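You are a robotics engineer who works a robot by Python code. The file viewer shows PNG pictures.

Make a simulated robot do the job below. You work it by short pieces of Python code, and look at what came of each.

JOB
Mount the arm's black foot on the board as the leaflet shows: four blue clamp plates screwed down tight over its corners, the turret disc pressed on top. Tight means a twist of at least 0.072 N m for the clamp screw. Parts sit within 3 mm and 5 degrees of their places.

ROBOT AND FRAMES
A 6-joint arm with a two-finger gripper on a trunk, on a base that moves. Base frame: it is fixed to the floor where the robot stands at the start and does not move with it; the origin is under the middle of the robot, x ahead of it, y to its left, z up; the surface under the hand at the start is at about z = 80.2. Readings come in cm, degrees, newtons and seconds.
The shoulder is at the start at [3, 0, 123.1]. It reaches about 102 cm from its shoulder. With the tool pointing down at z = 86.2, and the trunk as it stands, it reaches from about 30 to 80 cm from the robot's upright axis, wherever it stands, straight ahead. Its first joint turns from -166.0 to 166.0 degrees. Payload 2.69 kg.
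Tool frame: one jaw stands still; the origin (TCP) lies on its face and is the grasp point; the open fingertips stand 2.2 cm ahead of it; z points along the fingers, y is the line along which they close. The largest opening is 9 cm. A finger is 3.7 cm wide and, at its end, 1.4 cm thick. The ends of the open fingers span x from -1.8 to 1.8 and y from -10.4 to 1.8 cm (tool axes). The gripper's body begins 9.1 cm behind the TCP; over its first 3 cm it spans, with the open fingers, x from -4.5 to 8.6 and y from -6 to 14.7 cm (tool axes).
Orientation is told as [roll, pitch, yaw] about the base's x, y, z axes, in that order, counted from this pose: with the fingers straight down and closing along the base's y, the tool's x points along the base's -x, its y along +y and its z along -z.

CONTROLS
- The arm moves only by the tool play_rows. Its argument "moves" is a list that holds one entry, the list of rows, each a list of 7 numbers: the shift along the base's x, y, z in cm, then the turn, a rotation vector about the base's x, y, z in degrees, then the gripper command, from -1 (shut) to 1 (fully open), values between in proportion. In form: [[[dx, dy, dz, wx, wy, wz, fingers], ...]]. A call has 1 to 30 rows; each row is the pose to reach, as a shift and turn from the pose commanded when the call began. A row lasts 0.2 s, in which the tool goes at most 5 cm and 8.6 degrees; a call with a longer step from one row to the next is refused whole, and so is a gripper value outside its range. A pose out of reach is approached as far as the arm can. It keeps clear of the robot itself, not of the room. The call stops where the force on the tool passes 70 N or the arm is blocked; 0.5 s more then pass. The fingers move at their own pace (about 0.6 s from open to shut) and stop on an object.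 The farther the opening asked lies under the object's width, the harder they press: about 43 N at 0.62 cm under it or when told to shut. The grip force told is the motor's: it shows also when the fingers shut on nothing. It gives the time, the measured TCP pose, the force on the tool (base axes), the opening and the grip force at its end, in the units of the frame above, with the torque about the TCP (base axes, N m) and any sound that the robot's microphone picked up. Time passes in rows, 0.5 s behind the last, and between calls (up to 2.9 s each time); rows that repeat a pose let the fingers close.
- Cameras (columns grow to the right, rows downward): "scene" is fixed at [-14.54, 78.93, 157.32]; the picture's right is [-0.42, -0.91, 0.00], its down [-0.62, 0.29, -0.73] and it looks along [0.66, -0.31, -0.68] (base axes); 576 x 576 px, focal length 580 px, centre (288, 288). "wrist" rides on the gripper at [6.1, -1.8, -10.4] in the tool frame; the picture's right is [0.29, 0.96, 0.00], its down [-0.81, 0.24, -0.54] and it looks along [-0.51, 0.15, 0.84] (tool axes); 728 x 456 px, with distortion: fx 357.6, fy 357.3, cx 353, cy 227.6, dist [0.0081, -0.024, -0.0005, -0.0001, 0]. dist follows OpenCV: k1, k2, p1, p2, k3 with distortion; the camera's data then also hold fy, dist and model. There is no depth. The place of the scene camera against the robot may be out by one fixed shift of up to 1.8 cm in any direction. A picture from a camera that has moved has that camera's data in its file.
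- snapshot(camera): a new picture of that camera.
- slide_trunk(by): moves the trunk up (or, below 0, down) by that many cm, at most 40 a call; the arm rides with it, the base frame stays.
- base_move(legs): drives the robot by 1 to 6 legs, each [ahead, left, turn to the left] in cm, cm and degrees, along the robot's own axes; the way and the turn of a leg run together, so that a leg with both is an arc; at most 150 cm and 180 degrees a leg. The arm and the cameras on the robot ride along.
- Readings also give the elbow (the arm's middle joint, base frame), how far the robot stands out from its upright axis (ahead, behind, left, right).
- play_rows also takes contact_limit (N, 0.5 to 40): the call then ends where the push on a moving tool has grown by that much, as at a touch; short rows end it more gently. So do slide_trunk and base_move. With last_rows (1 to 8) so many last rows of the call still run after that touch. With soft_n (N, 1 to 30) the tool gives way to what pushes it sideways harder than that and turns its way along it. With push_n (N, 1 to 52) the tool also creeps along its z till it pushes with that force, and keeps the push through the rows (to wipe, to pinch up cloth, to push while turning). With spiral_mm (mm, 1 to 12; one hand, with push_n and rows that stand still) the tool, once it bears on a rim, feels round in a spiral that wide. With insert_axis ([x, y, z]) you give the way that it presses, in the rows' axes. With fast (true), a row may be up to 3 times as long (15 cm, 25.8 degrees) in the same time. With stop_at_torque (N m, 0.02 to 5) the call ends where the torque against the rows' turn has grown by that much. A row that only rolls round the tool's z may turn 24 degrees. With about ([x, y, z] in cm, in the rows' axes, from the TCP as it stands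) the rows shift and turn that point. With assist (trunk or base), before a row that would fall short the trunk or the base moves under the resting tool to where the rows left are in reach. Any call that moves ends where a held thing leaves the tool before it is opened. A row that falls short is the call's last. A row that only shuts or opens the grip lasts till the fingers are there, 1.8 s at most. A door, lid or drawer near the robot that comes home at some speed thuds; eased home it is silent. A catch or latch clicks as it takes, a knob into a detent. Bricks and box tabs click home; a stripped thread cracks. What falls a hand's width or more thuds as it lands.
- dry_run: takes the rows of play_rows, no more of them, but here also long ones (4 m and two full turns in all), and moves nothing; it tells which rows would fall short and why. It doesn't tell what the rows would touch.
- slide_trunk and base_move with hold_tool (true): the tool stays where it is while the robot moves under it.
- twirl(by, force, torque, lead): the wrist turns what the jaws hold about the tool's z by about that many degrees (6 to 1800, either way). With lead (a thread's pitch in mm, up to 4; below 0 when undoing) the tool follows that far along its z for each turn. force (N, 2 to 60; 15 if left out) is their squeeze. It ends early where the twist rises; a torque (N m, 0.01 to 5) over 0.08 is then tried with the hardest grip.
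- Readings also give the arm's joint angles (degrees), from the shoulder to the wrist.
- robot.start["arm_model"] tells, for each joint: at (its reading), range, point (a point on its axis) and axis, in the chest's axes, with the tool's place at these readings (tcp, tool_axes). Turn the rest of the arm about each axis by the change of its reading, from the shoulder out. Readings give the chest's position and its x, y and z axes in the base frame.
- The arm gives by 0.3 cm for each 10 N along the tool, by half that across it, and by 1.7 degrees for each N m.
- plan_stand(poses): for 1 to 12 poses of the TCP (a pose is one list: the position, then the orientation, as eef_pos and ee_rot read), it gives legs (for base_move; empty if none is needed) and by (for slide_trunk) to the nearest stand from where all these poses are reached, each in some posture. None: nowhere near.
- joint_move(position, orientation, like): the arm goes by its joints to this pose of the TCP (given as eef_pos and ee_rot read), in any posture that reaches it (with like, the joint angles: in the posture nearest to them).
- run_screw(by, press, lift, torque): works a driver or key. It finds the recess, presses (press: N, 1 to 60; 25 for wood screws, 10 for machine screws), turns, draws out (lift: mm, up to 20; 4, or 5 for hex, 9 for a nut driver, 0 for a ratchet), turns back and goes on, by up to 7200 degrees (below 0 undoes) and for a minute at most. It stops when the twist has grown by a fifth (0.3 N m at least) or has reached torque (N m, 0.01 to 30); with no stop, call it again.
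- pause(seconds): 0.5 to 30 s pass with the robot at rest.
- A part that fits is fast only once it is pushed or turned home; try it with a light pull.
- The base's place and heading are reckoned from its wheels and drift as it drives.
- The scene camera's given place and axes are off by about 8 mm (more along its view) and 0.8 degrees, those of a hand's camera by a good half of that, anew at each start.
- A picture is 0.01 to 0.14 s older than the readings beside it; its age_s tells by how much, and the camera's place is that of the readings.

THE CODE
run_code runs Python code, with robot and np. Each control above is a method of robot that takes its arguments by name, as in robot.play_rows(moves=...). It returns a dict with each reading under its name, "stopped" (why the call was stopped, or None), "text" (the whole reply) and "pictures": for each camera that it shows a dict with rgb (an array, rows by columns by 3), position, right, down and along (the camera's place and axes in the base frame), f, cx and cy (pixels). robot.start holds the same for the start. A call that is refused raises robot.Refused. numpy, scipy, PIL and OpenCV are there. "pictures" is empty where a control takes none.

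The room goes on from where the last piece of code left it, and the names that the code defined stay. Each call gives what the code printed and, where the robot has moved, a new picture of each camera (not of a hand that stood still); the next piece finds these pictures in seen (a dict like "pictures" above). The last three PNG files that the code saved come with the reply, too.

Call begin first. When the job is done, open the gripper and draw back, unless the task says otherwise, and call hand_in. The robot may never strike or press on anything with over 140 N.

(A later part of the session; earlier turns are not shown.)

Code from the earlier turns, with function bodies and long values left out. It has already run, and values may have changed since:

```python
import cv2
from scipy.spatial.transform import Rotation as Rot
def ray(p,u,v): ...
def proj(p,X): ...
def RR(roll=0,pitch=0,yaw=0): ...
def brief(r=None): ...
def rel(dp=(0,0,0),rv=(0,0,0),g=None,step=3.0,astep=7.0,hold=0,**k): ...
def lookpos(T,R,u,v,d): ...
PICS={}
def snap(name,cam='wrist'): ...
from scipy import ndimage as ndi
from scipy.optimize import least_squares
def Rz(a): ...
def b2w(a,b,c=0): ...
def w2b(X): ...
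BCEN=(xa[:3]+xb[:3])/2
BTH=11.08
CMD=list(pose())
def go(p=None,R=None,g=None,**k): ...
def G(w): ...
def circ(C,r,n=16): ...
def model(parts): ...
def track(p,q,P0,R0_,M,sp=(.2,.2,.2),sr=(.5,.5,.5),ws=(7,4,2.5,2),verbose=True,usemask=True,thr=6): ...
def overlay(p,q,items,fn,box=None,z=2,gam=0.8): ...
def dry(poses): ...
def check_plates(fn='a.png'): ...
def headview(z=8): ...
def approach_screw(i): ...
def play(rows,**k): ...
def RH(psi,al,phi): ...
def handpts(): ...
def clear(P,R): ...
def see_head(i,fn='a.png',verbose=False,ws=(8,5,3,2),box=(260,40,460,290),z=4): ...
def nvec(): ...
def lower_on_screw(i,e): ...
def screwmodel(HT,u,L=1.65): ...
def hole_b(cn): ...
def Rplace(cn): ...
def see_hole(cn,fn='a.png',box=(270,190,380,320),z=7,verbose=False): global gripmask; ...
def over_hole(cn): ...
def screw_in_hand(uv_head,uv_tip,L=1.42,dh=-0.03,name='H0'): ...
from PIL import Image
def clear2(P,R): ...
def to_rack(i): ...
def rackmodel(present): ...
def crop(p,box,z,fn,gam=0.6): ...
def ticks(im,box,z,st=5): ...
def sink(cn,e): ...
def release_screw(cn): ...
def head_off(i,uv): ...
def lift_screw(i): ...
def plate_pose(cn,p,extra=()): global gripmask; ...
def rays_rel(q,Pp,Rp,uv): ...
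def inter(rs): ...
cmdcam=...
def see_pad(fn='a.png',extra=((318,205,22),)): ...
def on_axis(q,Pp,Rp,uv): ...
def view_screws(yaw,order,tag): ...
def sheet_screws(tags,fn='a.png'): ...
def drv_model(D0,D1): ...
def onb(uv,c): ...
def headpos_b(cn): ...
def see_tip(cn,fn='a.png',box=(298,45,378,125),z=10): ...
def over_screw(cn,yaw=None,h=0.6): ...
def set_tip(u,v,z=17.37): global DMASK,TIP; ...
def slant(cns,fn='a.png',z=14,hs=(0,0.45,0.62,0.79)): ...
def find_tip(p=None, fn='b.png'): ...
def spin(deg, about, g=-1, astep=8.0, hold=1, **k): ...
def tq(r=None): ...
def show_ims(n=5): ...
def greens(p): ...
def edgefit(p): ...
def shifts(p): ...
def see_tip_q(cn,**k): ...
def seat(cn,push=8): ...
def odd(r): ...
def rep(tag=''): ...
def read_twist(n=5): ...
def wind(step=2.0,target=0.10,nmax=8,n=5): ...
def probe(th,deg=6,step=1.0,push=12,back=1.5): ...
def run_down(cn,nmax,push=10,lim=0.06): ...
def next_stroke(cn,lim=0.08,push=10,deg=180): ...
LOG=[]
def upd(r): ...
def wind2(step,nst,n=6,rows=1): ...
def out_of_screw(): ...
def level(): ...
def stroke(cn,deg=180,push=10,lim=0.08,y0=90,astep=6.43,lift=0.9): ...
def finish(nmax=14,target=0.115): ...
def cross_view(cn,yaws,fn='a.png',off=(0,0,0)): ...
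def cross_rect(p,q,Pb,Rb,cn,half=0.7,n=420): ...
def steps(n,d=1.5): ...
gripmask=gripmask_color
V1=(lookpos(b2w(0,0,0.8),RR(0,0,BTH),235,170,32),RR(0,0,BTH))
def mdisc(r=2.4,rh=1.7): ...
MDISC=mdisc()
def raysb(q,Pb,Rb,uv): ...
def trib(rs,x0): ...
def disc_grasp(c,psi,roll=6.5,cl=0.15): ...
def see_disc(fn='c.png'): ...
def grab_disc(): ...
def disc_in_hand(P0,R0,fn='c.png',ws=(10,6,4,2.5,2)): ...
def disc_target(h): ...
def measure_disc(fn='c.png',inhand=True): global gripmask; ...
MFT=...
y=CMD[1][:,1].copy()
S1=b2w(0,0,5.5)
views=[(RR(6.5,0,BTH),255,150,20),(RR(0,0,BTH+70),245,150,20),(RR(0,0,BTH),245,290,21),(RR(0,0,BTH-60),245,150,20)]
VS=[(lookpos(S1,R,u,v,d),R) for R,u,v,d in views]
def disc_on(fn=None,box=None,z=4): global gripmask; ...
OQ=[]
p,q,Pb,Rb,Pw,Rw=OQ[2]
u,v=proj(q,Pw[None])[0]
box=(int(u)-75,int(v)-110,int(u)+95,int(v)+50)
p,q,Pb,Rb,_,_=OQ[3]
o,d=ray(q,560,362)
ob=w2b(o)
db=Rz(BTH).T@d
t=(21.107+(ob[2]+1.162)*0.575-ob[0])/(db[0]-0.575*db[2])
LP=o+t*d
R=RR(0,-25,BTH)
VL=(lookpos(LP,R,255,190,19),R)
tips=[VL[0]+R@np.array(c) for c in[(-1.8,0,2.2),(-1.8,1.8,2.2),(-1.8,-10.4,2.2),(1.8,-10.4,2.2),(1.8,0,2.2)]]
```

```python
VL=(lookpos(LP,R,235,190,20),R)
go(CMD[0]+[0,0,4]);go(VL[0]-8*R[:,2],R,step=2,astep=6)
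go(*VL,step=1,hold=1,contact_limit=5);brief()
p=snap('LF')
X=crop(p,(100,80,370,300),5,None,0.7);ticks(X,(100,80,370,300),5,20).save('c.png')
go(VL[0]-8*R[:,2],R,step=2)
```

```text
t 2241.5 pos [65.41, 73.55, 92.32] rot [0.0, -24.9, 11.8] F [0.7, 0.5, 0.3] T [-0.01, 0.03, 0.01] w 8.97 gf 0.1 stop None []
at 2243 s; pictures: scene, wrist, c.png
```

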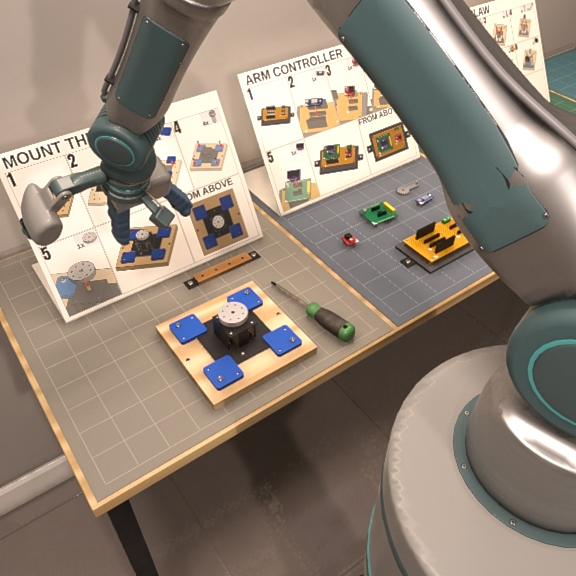

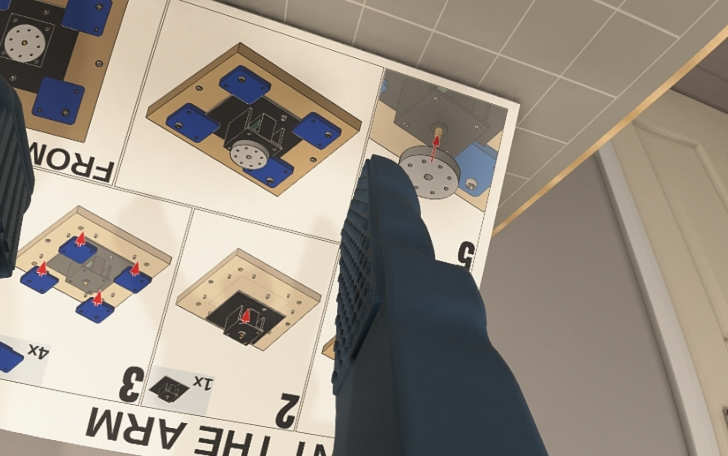

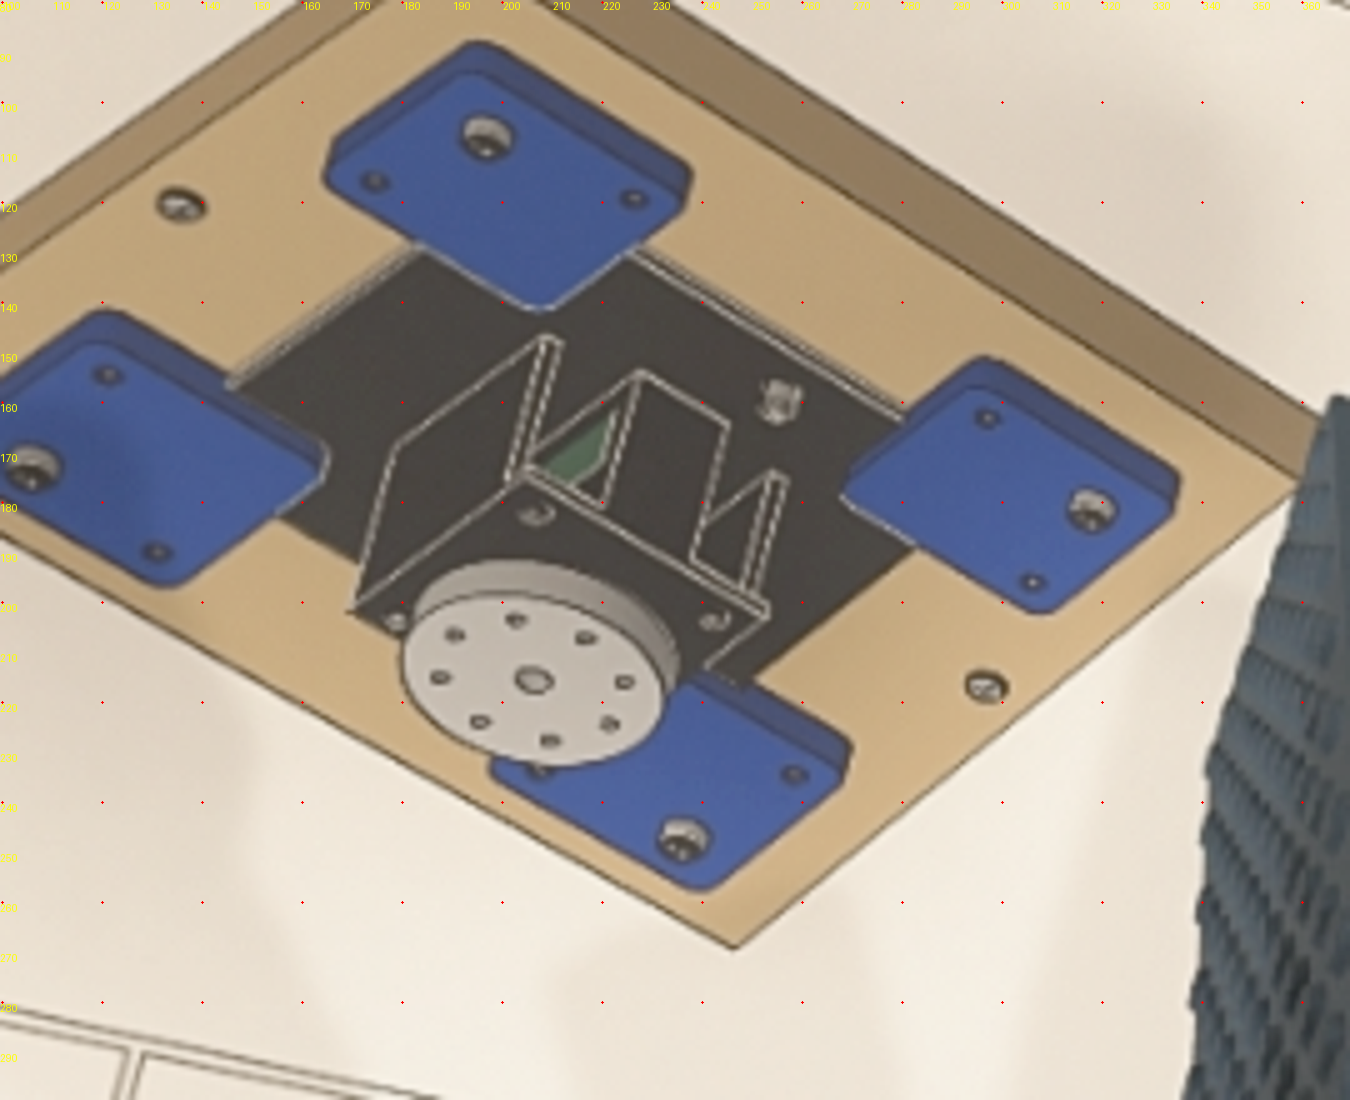

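```python
p=PICS['LF']
K=np.array([[p['f'],0,p['cx']],[0,p['fy'],p['cy']],[0,0,1]])
def un(c):
    c=np.array(c,float)/5-.5+[100,80];return cv2.undistortPoints(c[None],K,np.array(p['dist']))[0]*357
X3=[(-7.5,-4.1,.8),(-4.1,-7.5,.8),(-7.5,4.1,.8),(-4.1,7.5,.8),(4.1,-7.5,.8),(7.5,-4.1,.8),(4.1,7.5,.8),(10,10,0),(-10,10,0),(-2.5,-2,4.47),(-2.5,2,4.47),(1.8,-2,4.47)]
U=un([(634,199),(375,182),(987,418),(1032,582),(108,374),(157,552),(793,774),(736,948),(1299,484),(536,514),(714,621),(399,622)])
UD=un([(534,681),(516,620),(586,638),(625,682),(610,724),(551,741),(480,722),(440,677),(455,635)])
X3=np.array(X3,float)
A=[]
for X,u in zip(X3,U):
    h=np.append(X,1);A.append([*h,0,0,0,0,*(-u[0]*X)]);A.append([0,0,0,0,*h,*(-u[1]*X)])
m0=np.linalg.lstsq(np.array(A),U.ravel(),rcond=None)[0]
def pj(m,X):
    M=np.append(m,1).reshape(3,4);h=np.c_[X,np.ones(len(X))]@M.T;return h[:,:2]/h[:,2:]
def dX(z,t):
    an=np.radians(t+225-45*np.arange(8));return np.r_[[[0,0,z]],np.c_[1.7*np.cos(an),1.7*np.sin(an),np.full(8,z)]]
S=least_squares(lambda x:np.r_[(pj(x[:11],X3)-U).ravel(),(pj(x[:11],dX(x[11],x[12]))-UD).ravel()],np.r_[m0,5.8,0])
print('leaflet: disc top z %.2f, turn %.1f'%(S.x[11],S.x[12]),'resid',abs(S.fun).max(),S.fun.std())
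# the screw heads in the leaflet
for c,(a,b) in zip([(486,147),(1090,519),(682,848),(30,477)],[(-7,-7),(-7,7),(7,7),(7,-7)]):
    u=un([c])[0];s=least_squares(lambda z:pj(S.x[:11],np.array([[a,b,z[0]]]))[0]-u,[1.2]);print(a,b,s.x,s.fun)
```

```text
leaflet: disc top z 54.75, turn 0.0 resid 0.0036066183042464672 0.0013140810033065438
-7 -7 [-44196.] [29.581 10.339]
-7 7 [54.708] [-99.871 -20.738]
7 7 [54.758] [-34.919  -7.251]
7 -7 [54.742] [105.098  21.823]
at 2243 s; pictures: none, as the robot has not moved
```

```python
def un(c):
    c=np.array(c,float)/5-.5+[100,80];return cv2.undistortPoints(c.reshape(-1,1,2),K,np.array(p['dist'])).reshape(-1,2)*357
U=un([(634,199),(375,182),(987,418),(1032,582),(108,374),(157,552),(793,774),(736,948),(1299,484),(536,514),(714,621),(399,622)])
UD=un([(534,681),(516,620),(586,638),(625,682),(610,724),(551,741),(480,722),(440,677),(455,635)])
A=[]
for X,u in zip(X3,U):
    h=np.append(X,1);A.append([*h,0,0,0,0,*(-u[0]*X)]);A.append([0,0,0,0,*h,*(-u[1]*X)])
m0=np.linalg.lstsq(np.array(A),U.ravel(),rcond=None)[0]
print(abs(pj(m0,X3)-U).max())
S=least_squares(lambda x:np.r_[(pj(x[:11],X3)-U).ravel(),(pj(x[:11],dX(x[11],x[12]))-UD).ravel()],np.r_[m0,5.8,0],x_scale='jac')
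print('leaflet: disc top z %.2f, turn %.1f'%(S.x[11],S.x[12]),'resid',abs(S.fun).max(),S.fun.std())
for c,(a,b) in zip([(486,147),(1090,519),(682,848),(30,477)],[(-7,-7),(-7,7),(7,7),(7,-7)]):
    u=un([c])[0];s=least_squares(lambda z:pj(S.x[:11],np.array([[a,b,z[0]]]))[0]-u,[1.2]);print(a,b,s.x,s.fun)
```

```text
0.456026572707934
leaflet: disc top z 5.73, turn 0.2 resid 0.49569543175244846 0.14264012164708997
-7 -7 [1.238] [-0.27  -0.078]
-7 7 [1.186] [-0.369 -0.088]
7 7 [1.196] [-0.124 -0.032]
7 -7 [1.217] [-0.239 -0.076]
at 2243 s; pictures: none, as the robot has not moved
```

```python
R=RR(0,0,BTH)
Pp=b2w(0,0,5.85)-R@np.array([0,0.3,2.2])
go(CMD[0]+[0,0,2]);go(Pp+[0,0,9],R,g=-1,step=2,astep=6,hold=2)
go(Pp+[0,0,1.0],R,step=1,hold=1,contact_limit=5);brief()
r=rel([0,0,-1.5],step=0.1,contact_limit=4);brief()
zs=[]
for k in range(7):
    r=rel([0,0,-0.15],step=0.05,hold=2);brief()
    if r['wrist_force'][2]>24:break
p=snap('press')
rel([0,0,1.2],step=0.2);brief();rel([0,0,6],step=1.5);rel(g=1,hold=3)
print(LOG[1:])
```

```text
t 2249.6 pos [48.73, 60.13, 91.05] rot [-0.1, -0.1, 12.2] F [0.5, -0.1, 0.1] T [-0.01, -0.01, -0.01] w 0.02 gf 33.3 stop None []
STOP stopped in row 14: the force on the tool changed by as much as was asked; the commanded pose now lies on the row's line, as far along as the tool got
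t 2252.9 pos [48.68, 60.17, 90.04] rot [0.0, -0.1, 12.2] F [-0.1, 0.1, 0.7] T [0.02, -0.05, 0.0] w 0.02 gf 32.7 stop stopped in row 14: the force on the tool changed by as much as was asked; the commanded pose now lies on the row's line, as far along as the tool got []
t 2254.0 pos [48.66, 60.2, 90.04] rot [-0.1, -0.1, 12.2] F [0.6, -2.0, 3.8] T [0.0, -0.02, -0.01] w 0.02 gf 33.1 stop None [('mean force', [-0.43, -1.75, 3.36])]
t 2255.1 pos [48.65, 60.19, 90.04] rot [0.0, -0.2, 12.2] F [0.3, -0.4, 7.5] T [0.03, 0.06, -0.01] w 0.02 gf 33.0 stop None [('mean force', [-0.13, -0.38, 8.65])]
t 2256.2 pos [48.66, 60.19, 90.03] rot [0.0, -0.2, 12.2] F [-0.9, -1.3, 13.7] T [0.03, 0.08, 0.01] w 0.02 gf 32.4 stop None [('mean force', [-0.69, -0.66, 13.96])]
t 2257.3 pos [48.66, 60.19, 90.03] rot [0.1, -0.1, 12.2] F [-2.7, 0.0, 18.0] T [0.1, 0.14, -0.03] w 0.02 gf 32.7 stop None [('mean force', [-2.86, 0.09, 16.9])]
t 2258.4 pos [48.66, 60.19, 90.03] rot [0.1, -0.1, 12.2] F [-5.0, -0.9, 19.3] T [0.09, 0.14, 0.04] w 0.02 gf 33.3 stop None [('mean force', [-3.59, 0.03, 20.04])]
t 2259.5 pos [48.67, 60.19, 90.03] rot [0.1, -0.1, 12.4] F [-5.0, -1.3, 25.1] T [0.1, 0.14, -0.02] w 0.02 gf 33.0 stop None [('mean force', [-4.79, -0.27, 24.92])]
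t 2261.1 pos [48.88, 60.2, 90.34] rot [-0.1, -0.1, 12.3] F [-0.6, -0.7, -0.1] T [0.01, -0.04, -0.01] w 0.02 gf 33.0 stop None []
[(2211.6, ['heard: snap'])]
at 2264 s; pictures: scene, wrist
```

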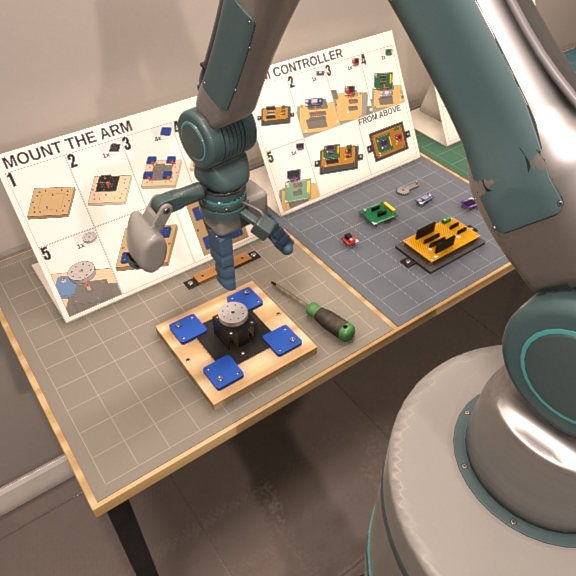

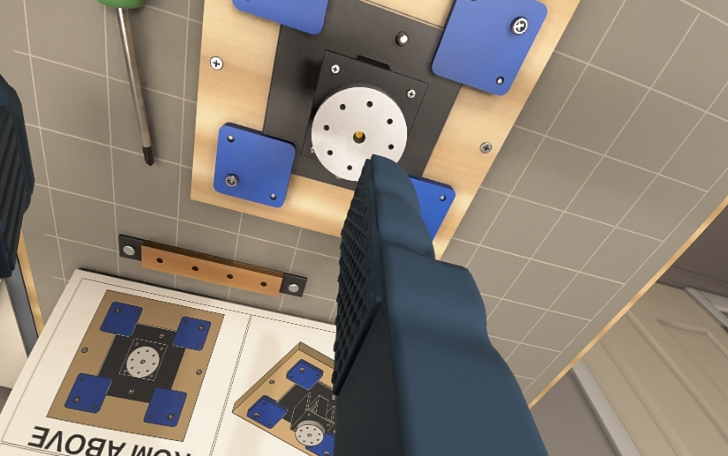

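```python
go(*VS[0],step=2,hold=1);disc_on()
go(*V1,step=2,hold=1);p,q,Pb,Rb,Pw,Rw=disc_on();check_plates('c.png')
go(lookpos(b2w(0,0,0.8),RR(0,0,BTH+20),225,160,29),RR(0,0,BTH+20),step=2,hold=1);p=snap('fin');crop(p,(20,0,420,340),3,'d.png',0.8)
check_plates(None)
go(CMD[0]+[0,0,8],step=2);go([42,56,112],RR(0,0,BTH),step=2.5,hold=2);brief();print(LOG[1:])
```

```text
disc top centre [-0.039 -0.002  5.895] rot [-0.377 -0.106 -0.336]
disc top centre [-0.03   0.016  5.875] rot [-0.423 -0.045 -0.323]
track n 180 med 0.09 d [-0.042 -0.142  0.022 -0.005  0.053 -0.483] sig [0.006 0.006 0.013 0.076 0.058 0.035]
FL 104 [-0.035  0.021  0.006] [0.145 0.144 0.066]
NL 103 [-0.031 -0.061  0.003] [-0.362 -0.012  0.03 ]
NR 104 [ 0.036 -0.003  0.072] [0.585 0.16  0.081]
FR 99 [0.029 0.062 0.008] [-0.378  0.002  0.014]
track n 156 med 0.07 d [-0.005 -0.098 -0.035  0.053 -0.08  -0.433] sig [0.006 0.007 0.011 0.075 0.061 0.04 ]
FL 104 [-0.101 -0.003  0.095] [-0.356  0.353 -0.47 ]
NL 104 [-0.049 -0.062  0.059] [0.393 0.451 0.453]
NR 69 [ 0.043 -0.01   0.033] [0.176 0.047 0.054]
FR 101 [0.012 0.059 0.038] [0.182 0.048 0.366]
t 2270.6 pos [42.07, 56.01, 112.02] rot [0.2, 0.1, 12.2] F [-0.2, 0.0, 0.7] T [-0.01, 0.0, 0.04] w 8.95 gf 0.0 stop None [('mean force', [-0.01, -0.4, 0.1])]
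[(2211.6, ['heard: snap'])]
at 2271 s; pictures: scene, wrist, c.png, d.png
```

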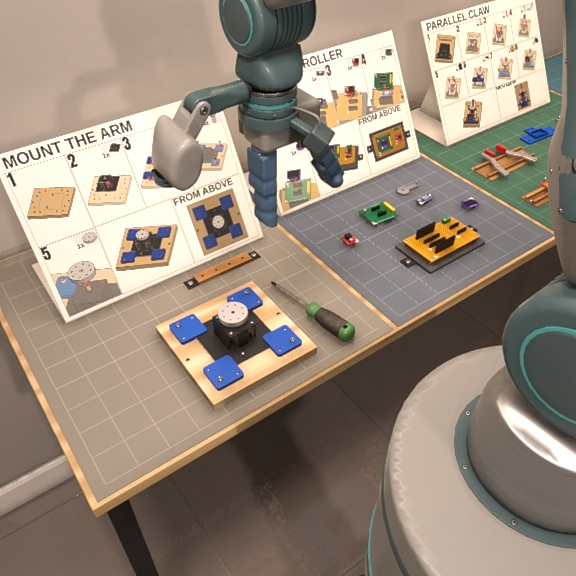

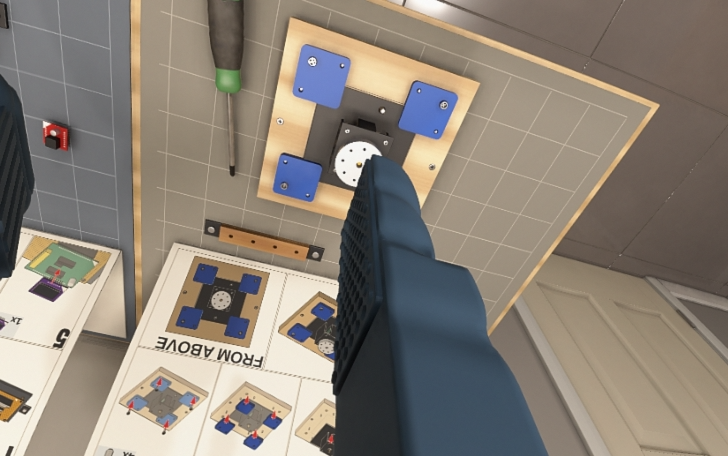

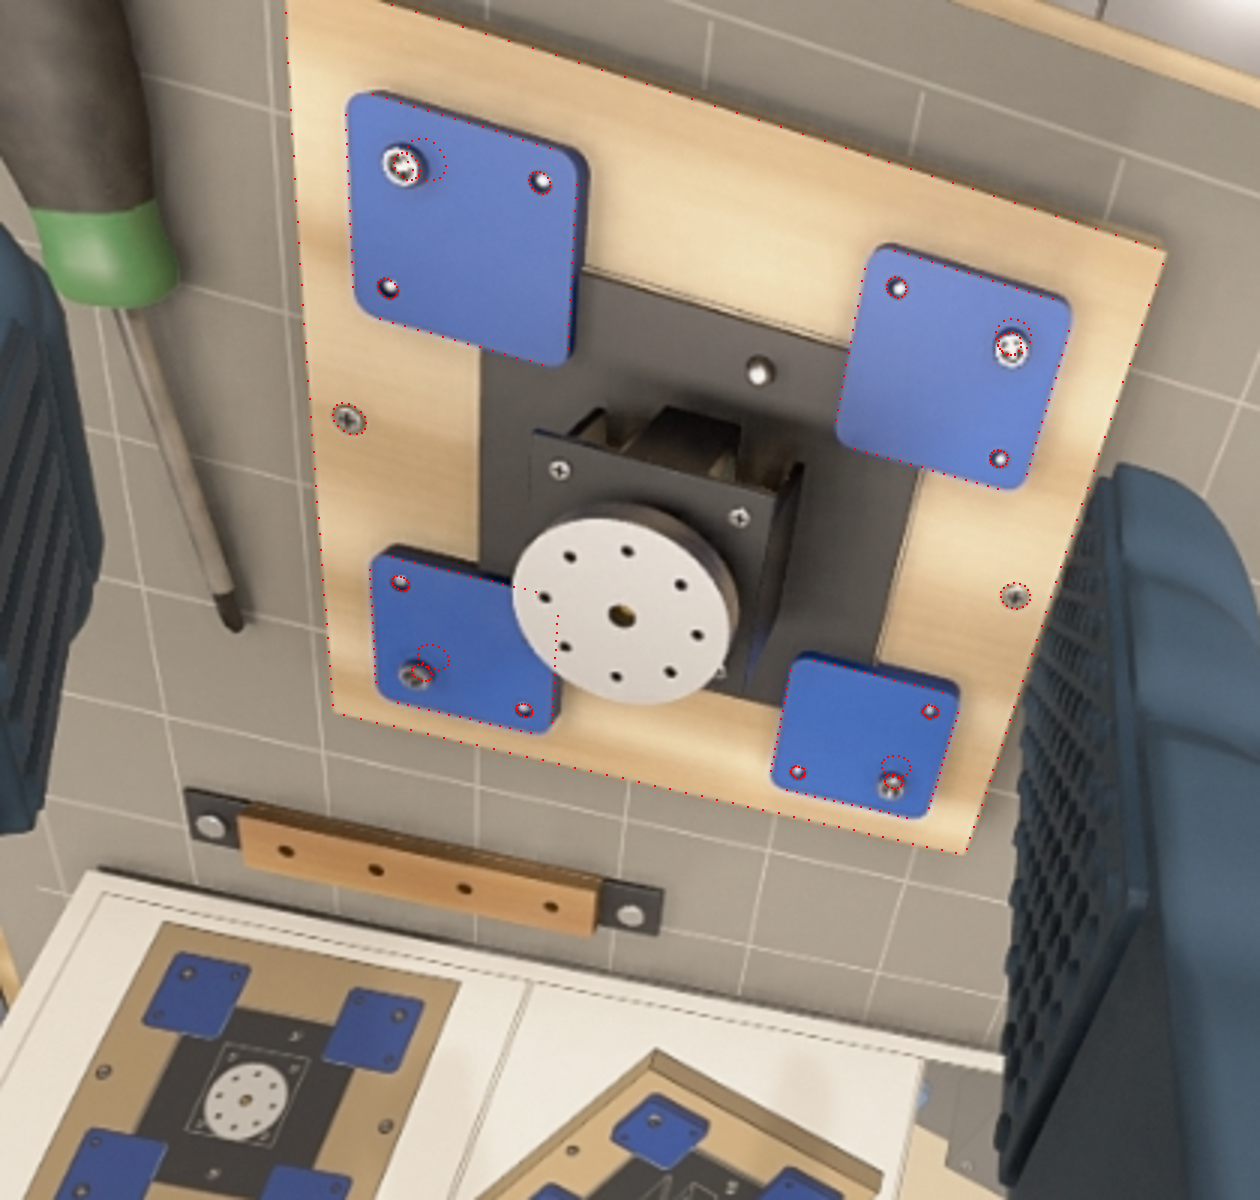

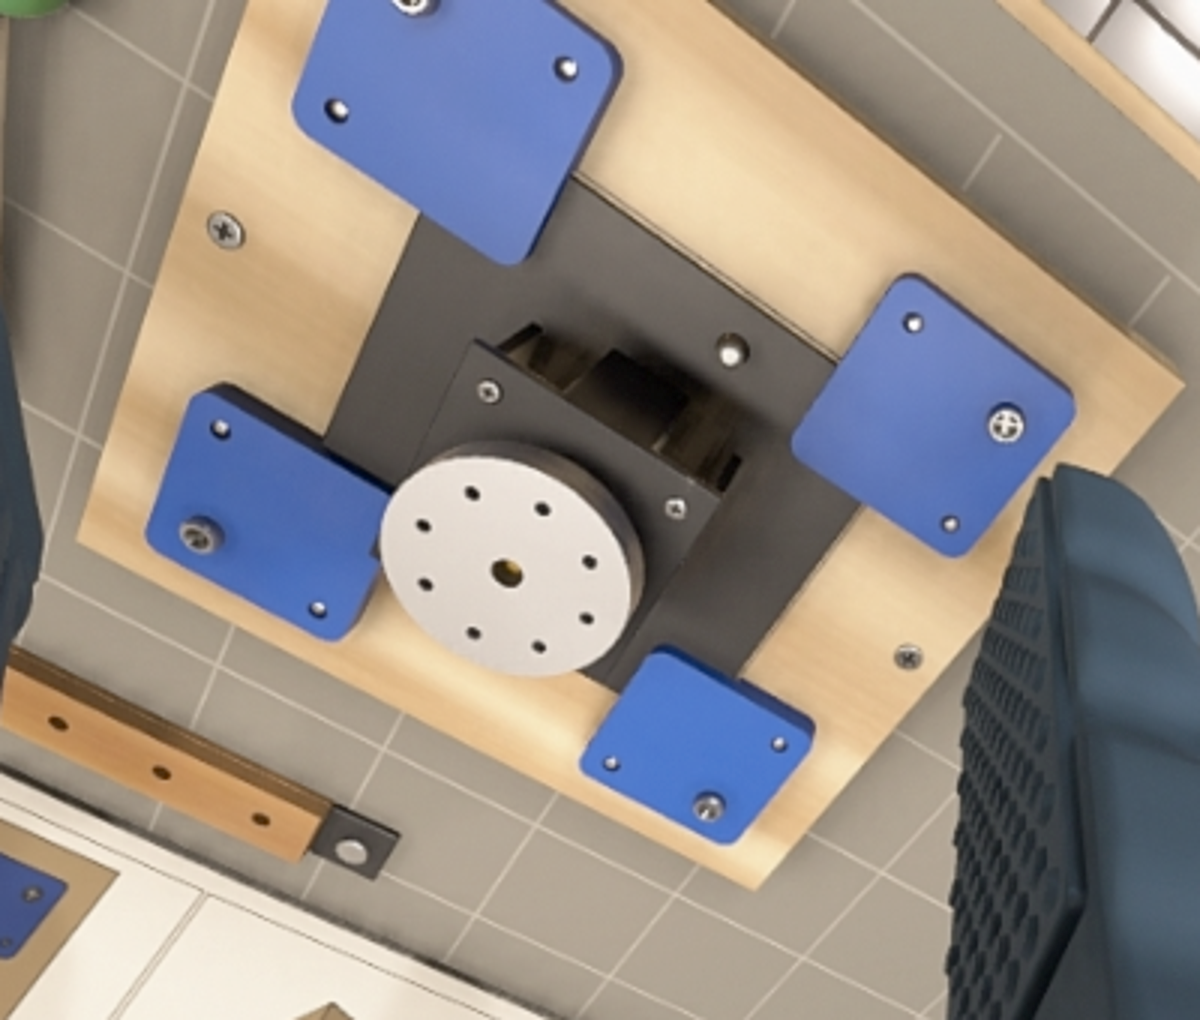

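```python
a=robot.start['pictures']['scene']['rgb'];b=robot.snapshot(camera='scene')['pictures']['scene']['rgb']
W=Image.new('RGB',(1728,864));W.paste(Image.fromarray(a).resize((864,864),Image.BICUBIC),(0,0));W.paste(Image.fromarray(b).resize((864,864),Image.BICUBIC),(864,0));W.save('c.png')
```

```text
at 2271 s; pictures: c.png
```

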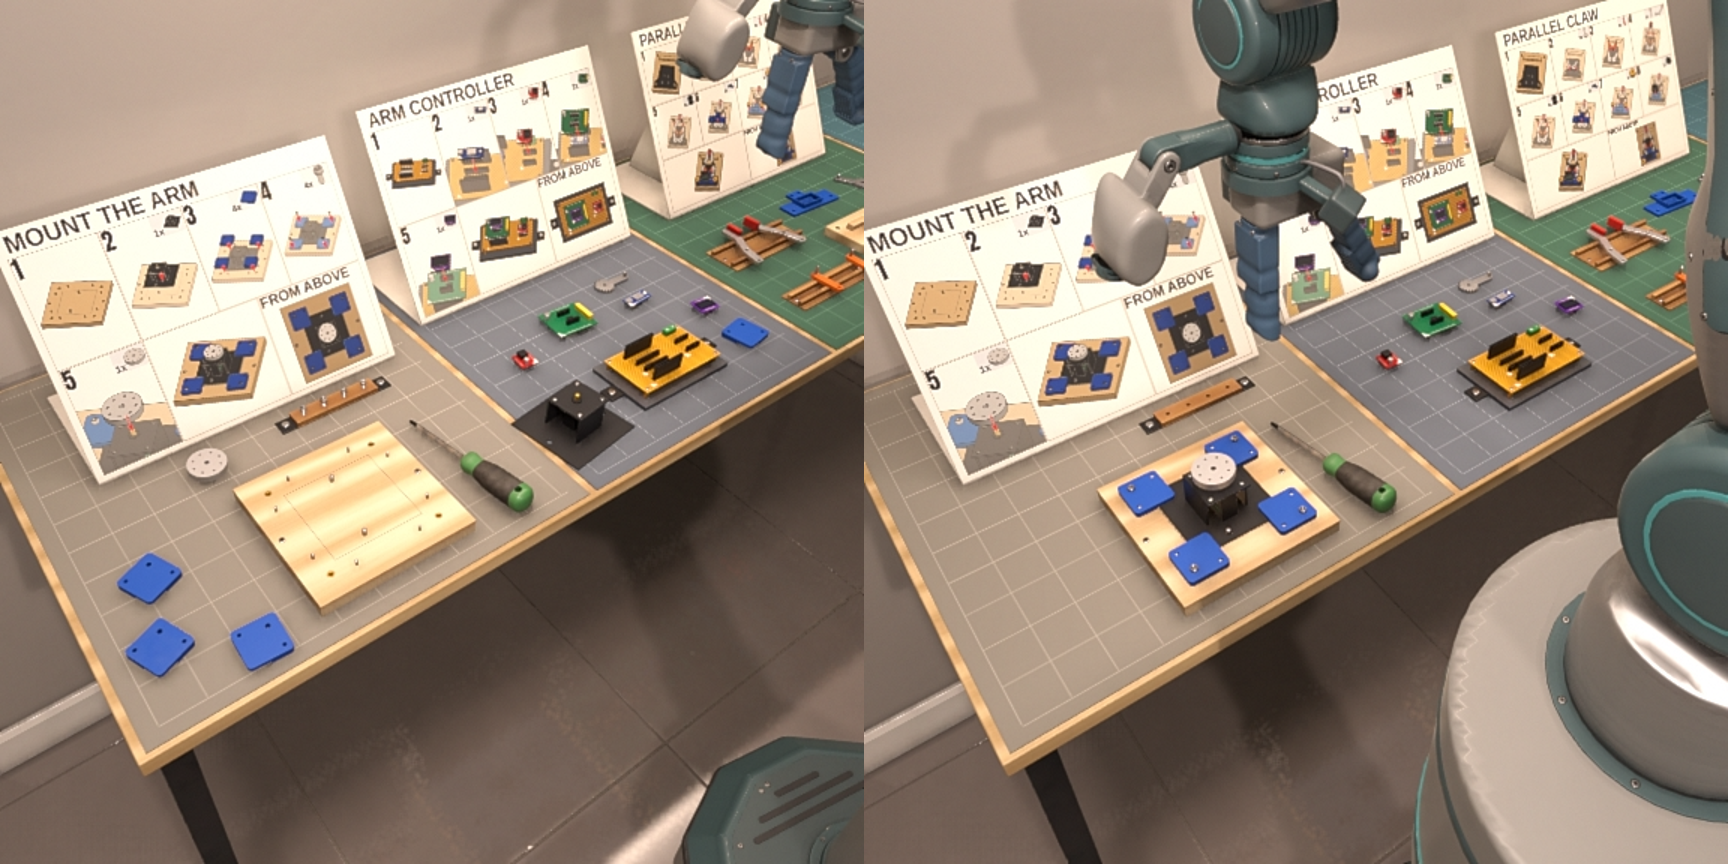

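Request:
hand_in()

```text
Handed in.
```

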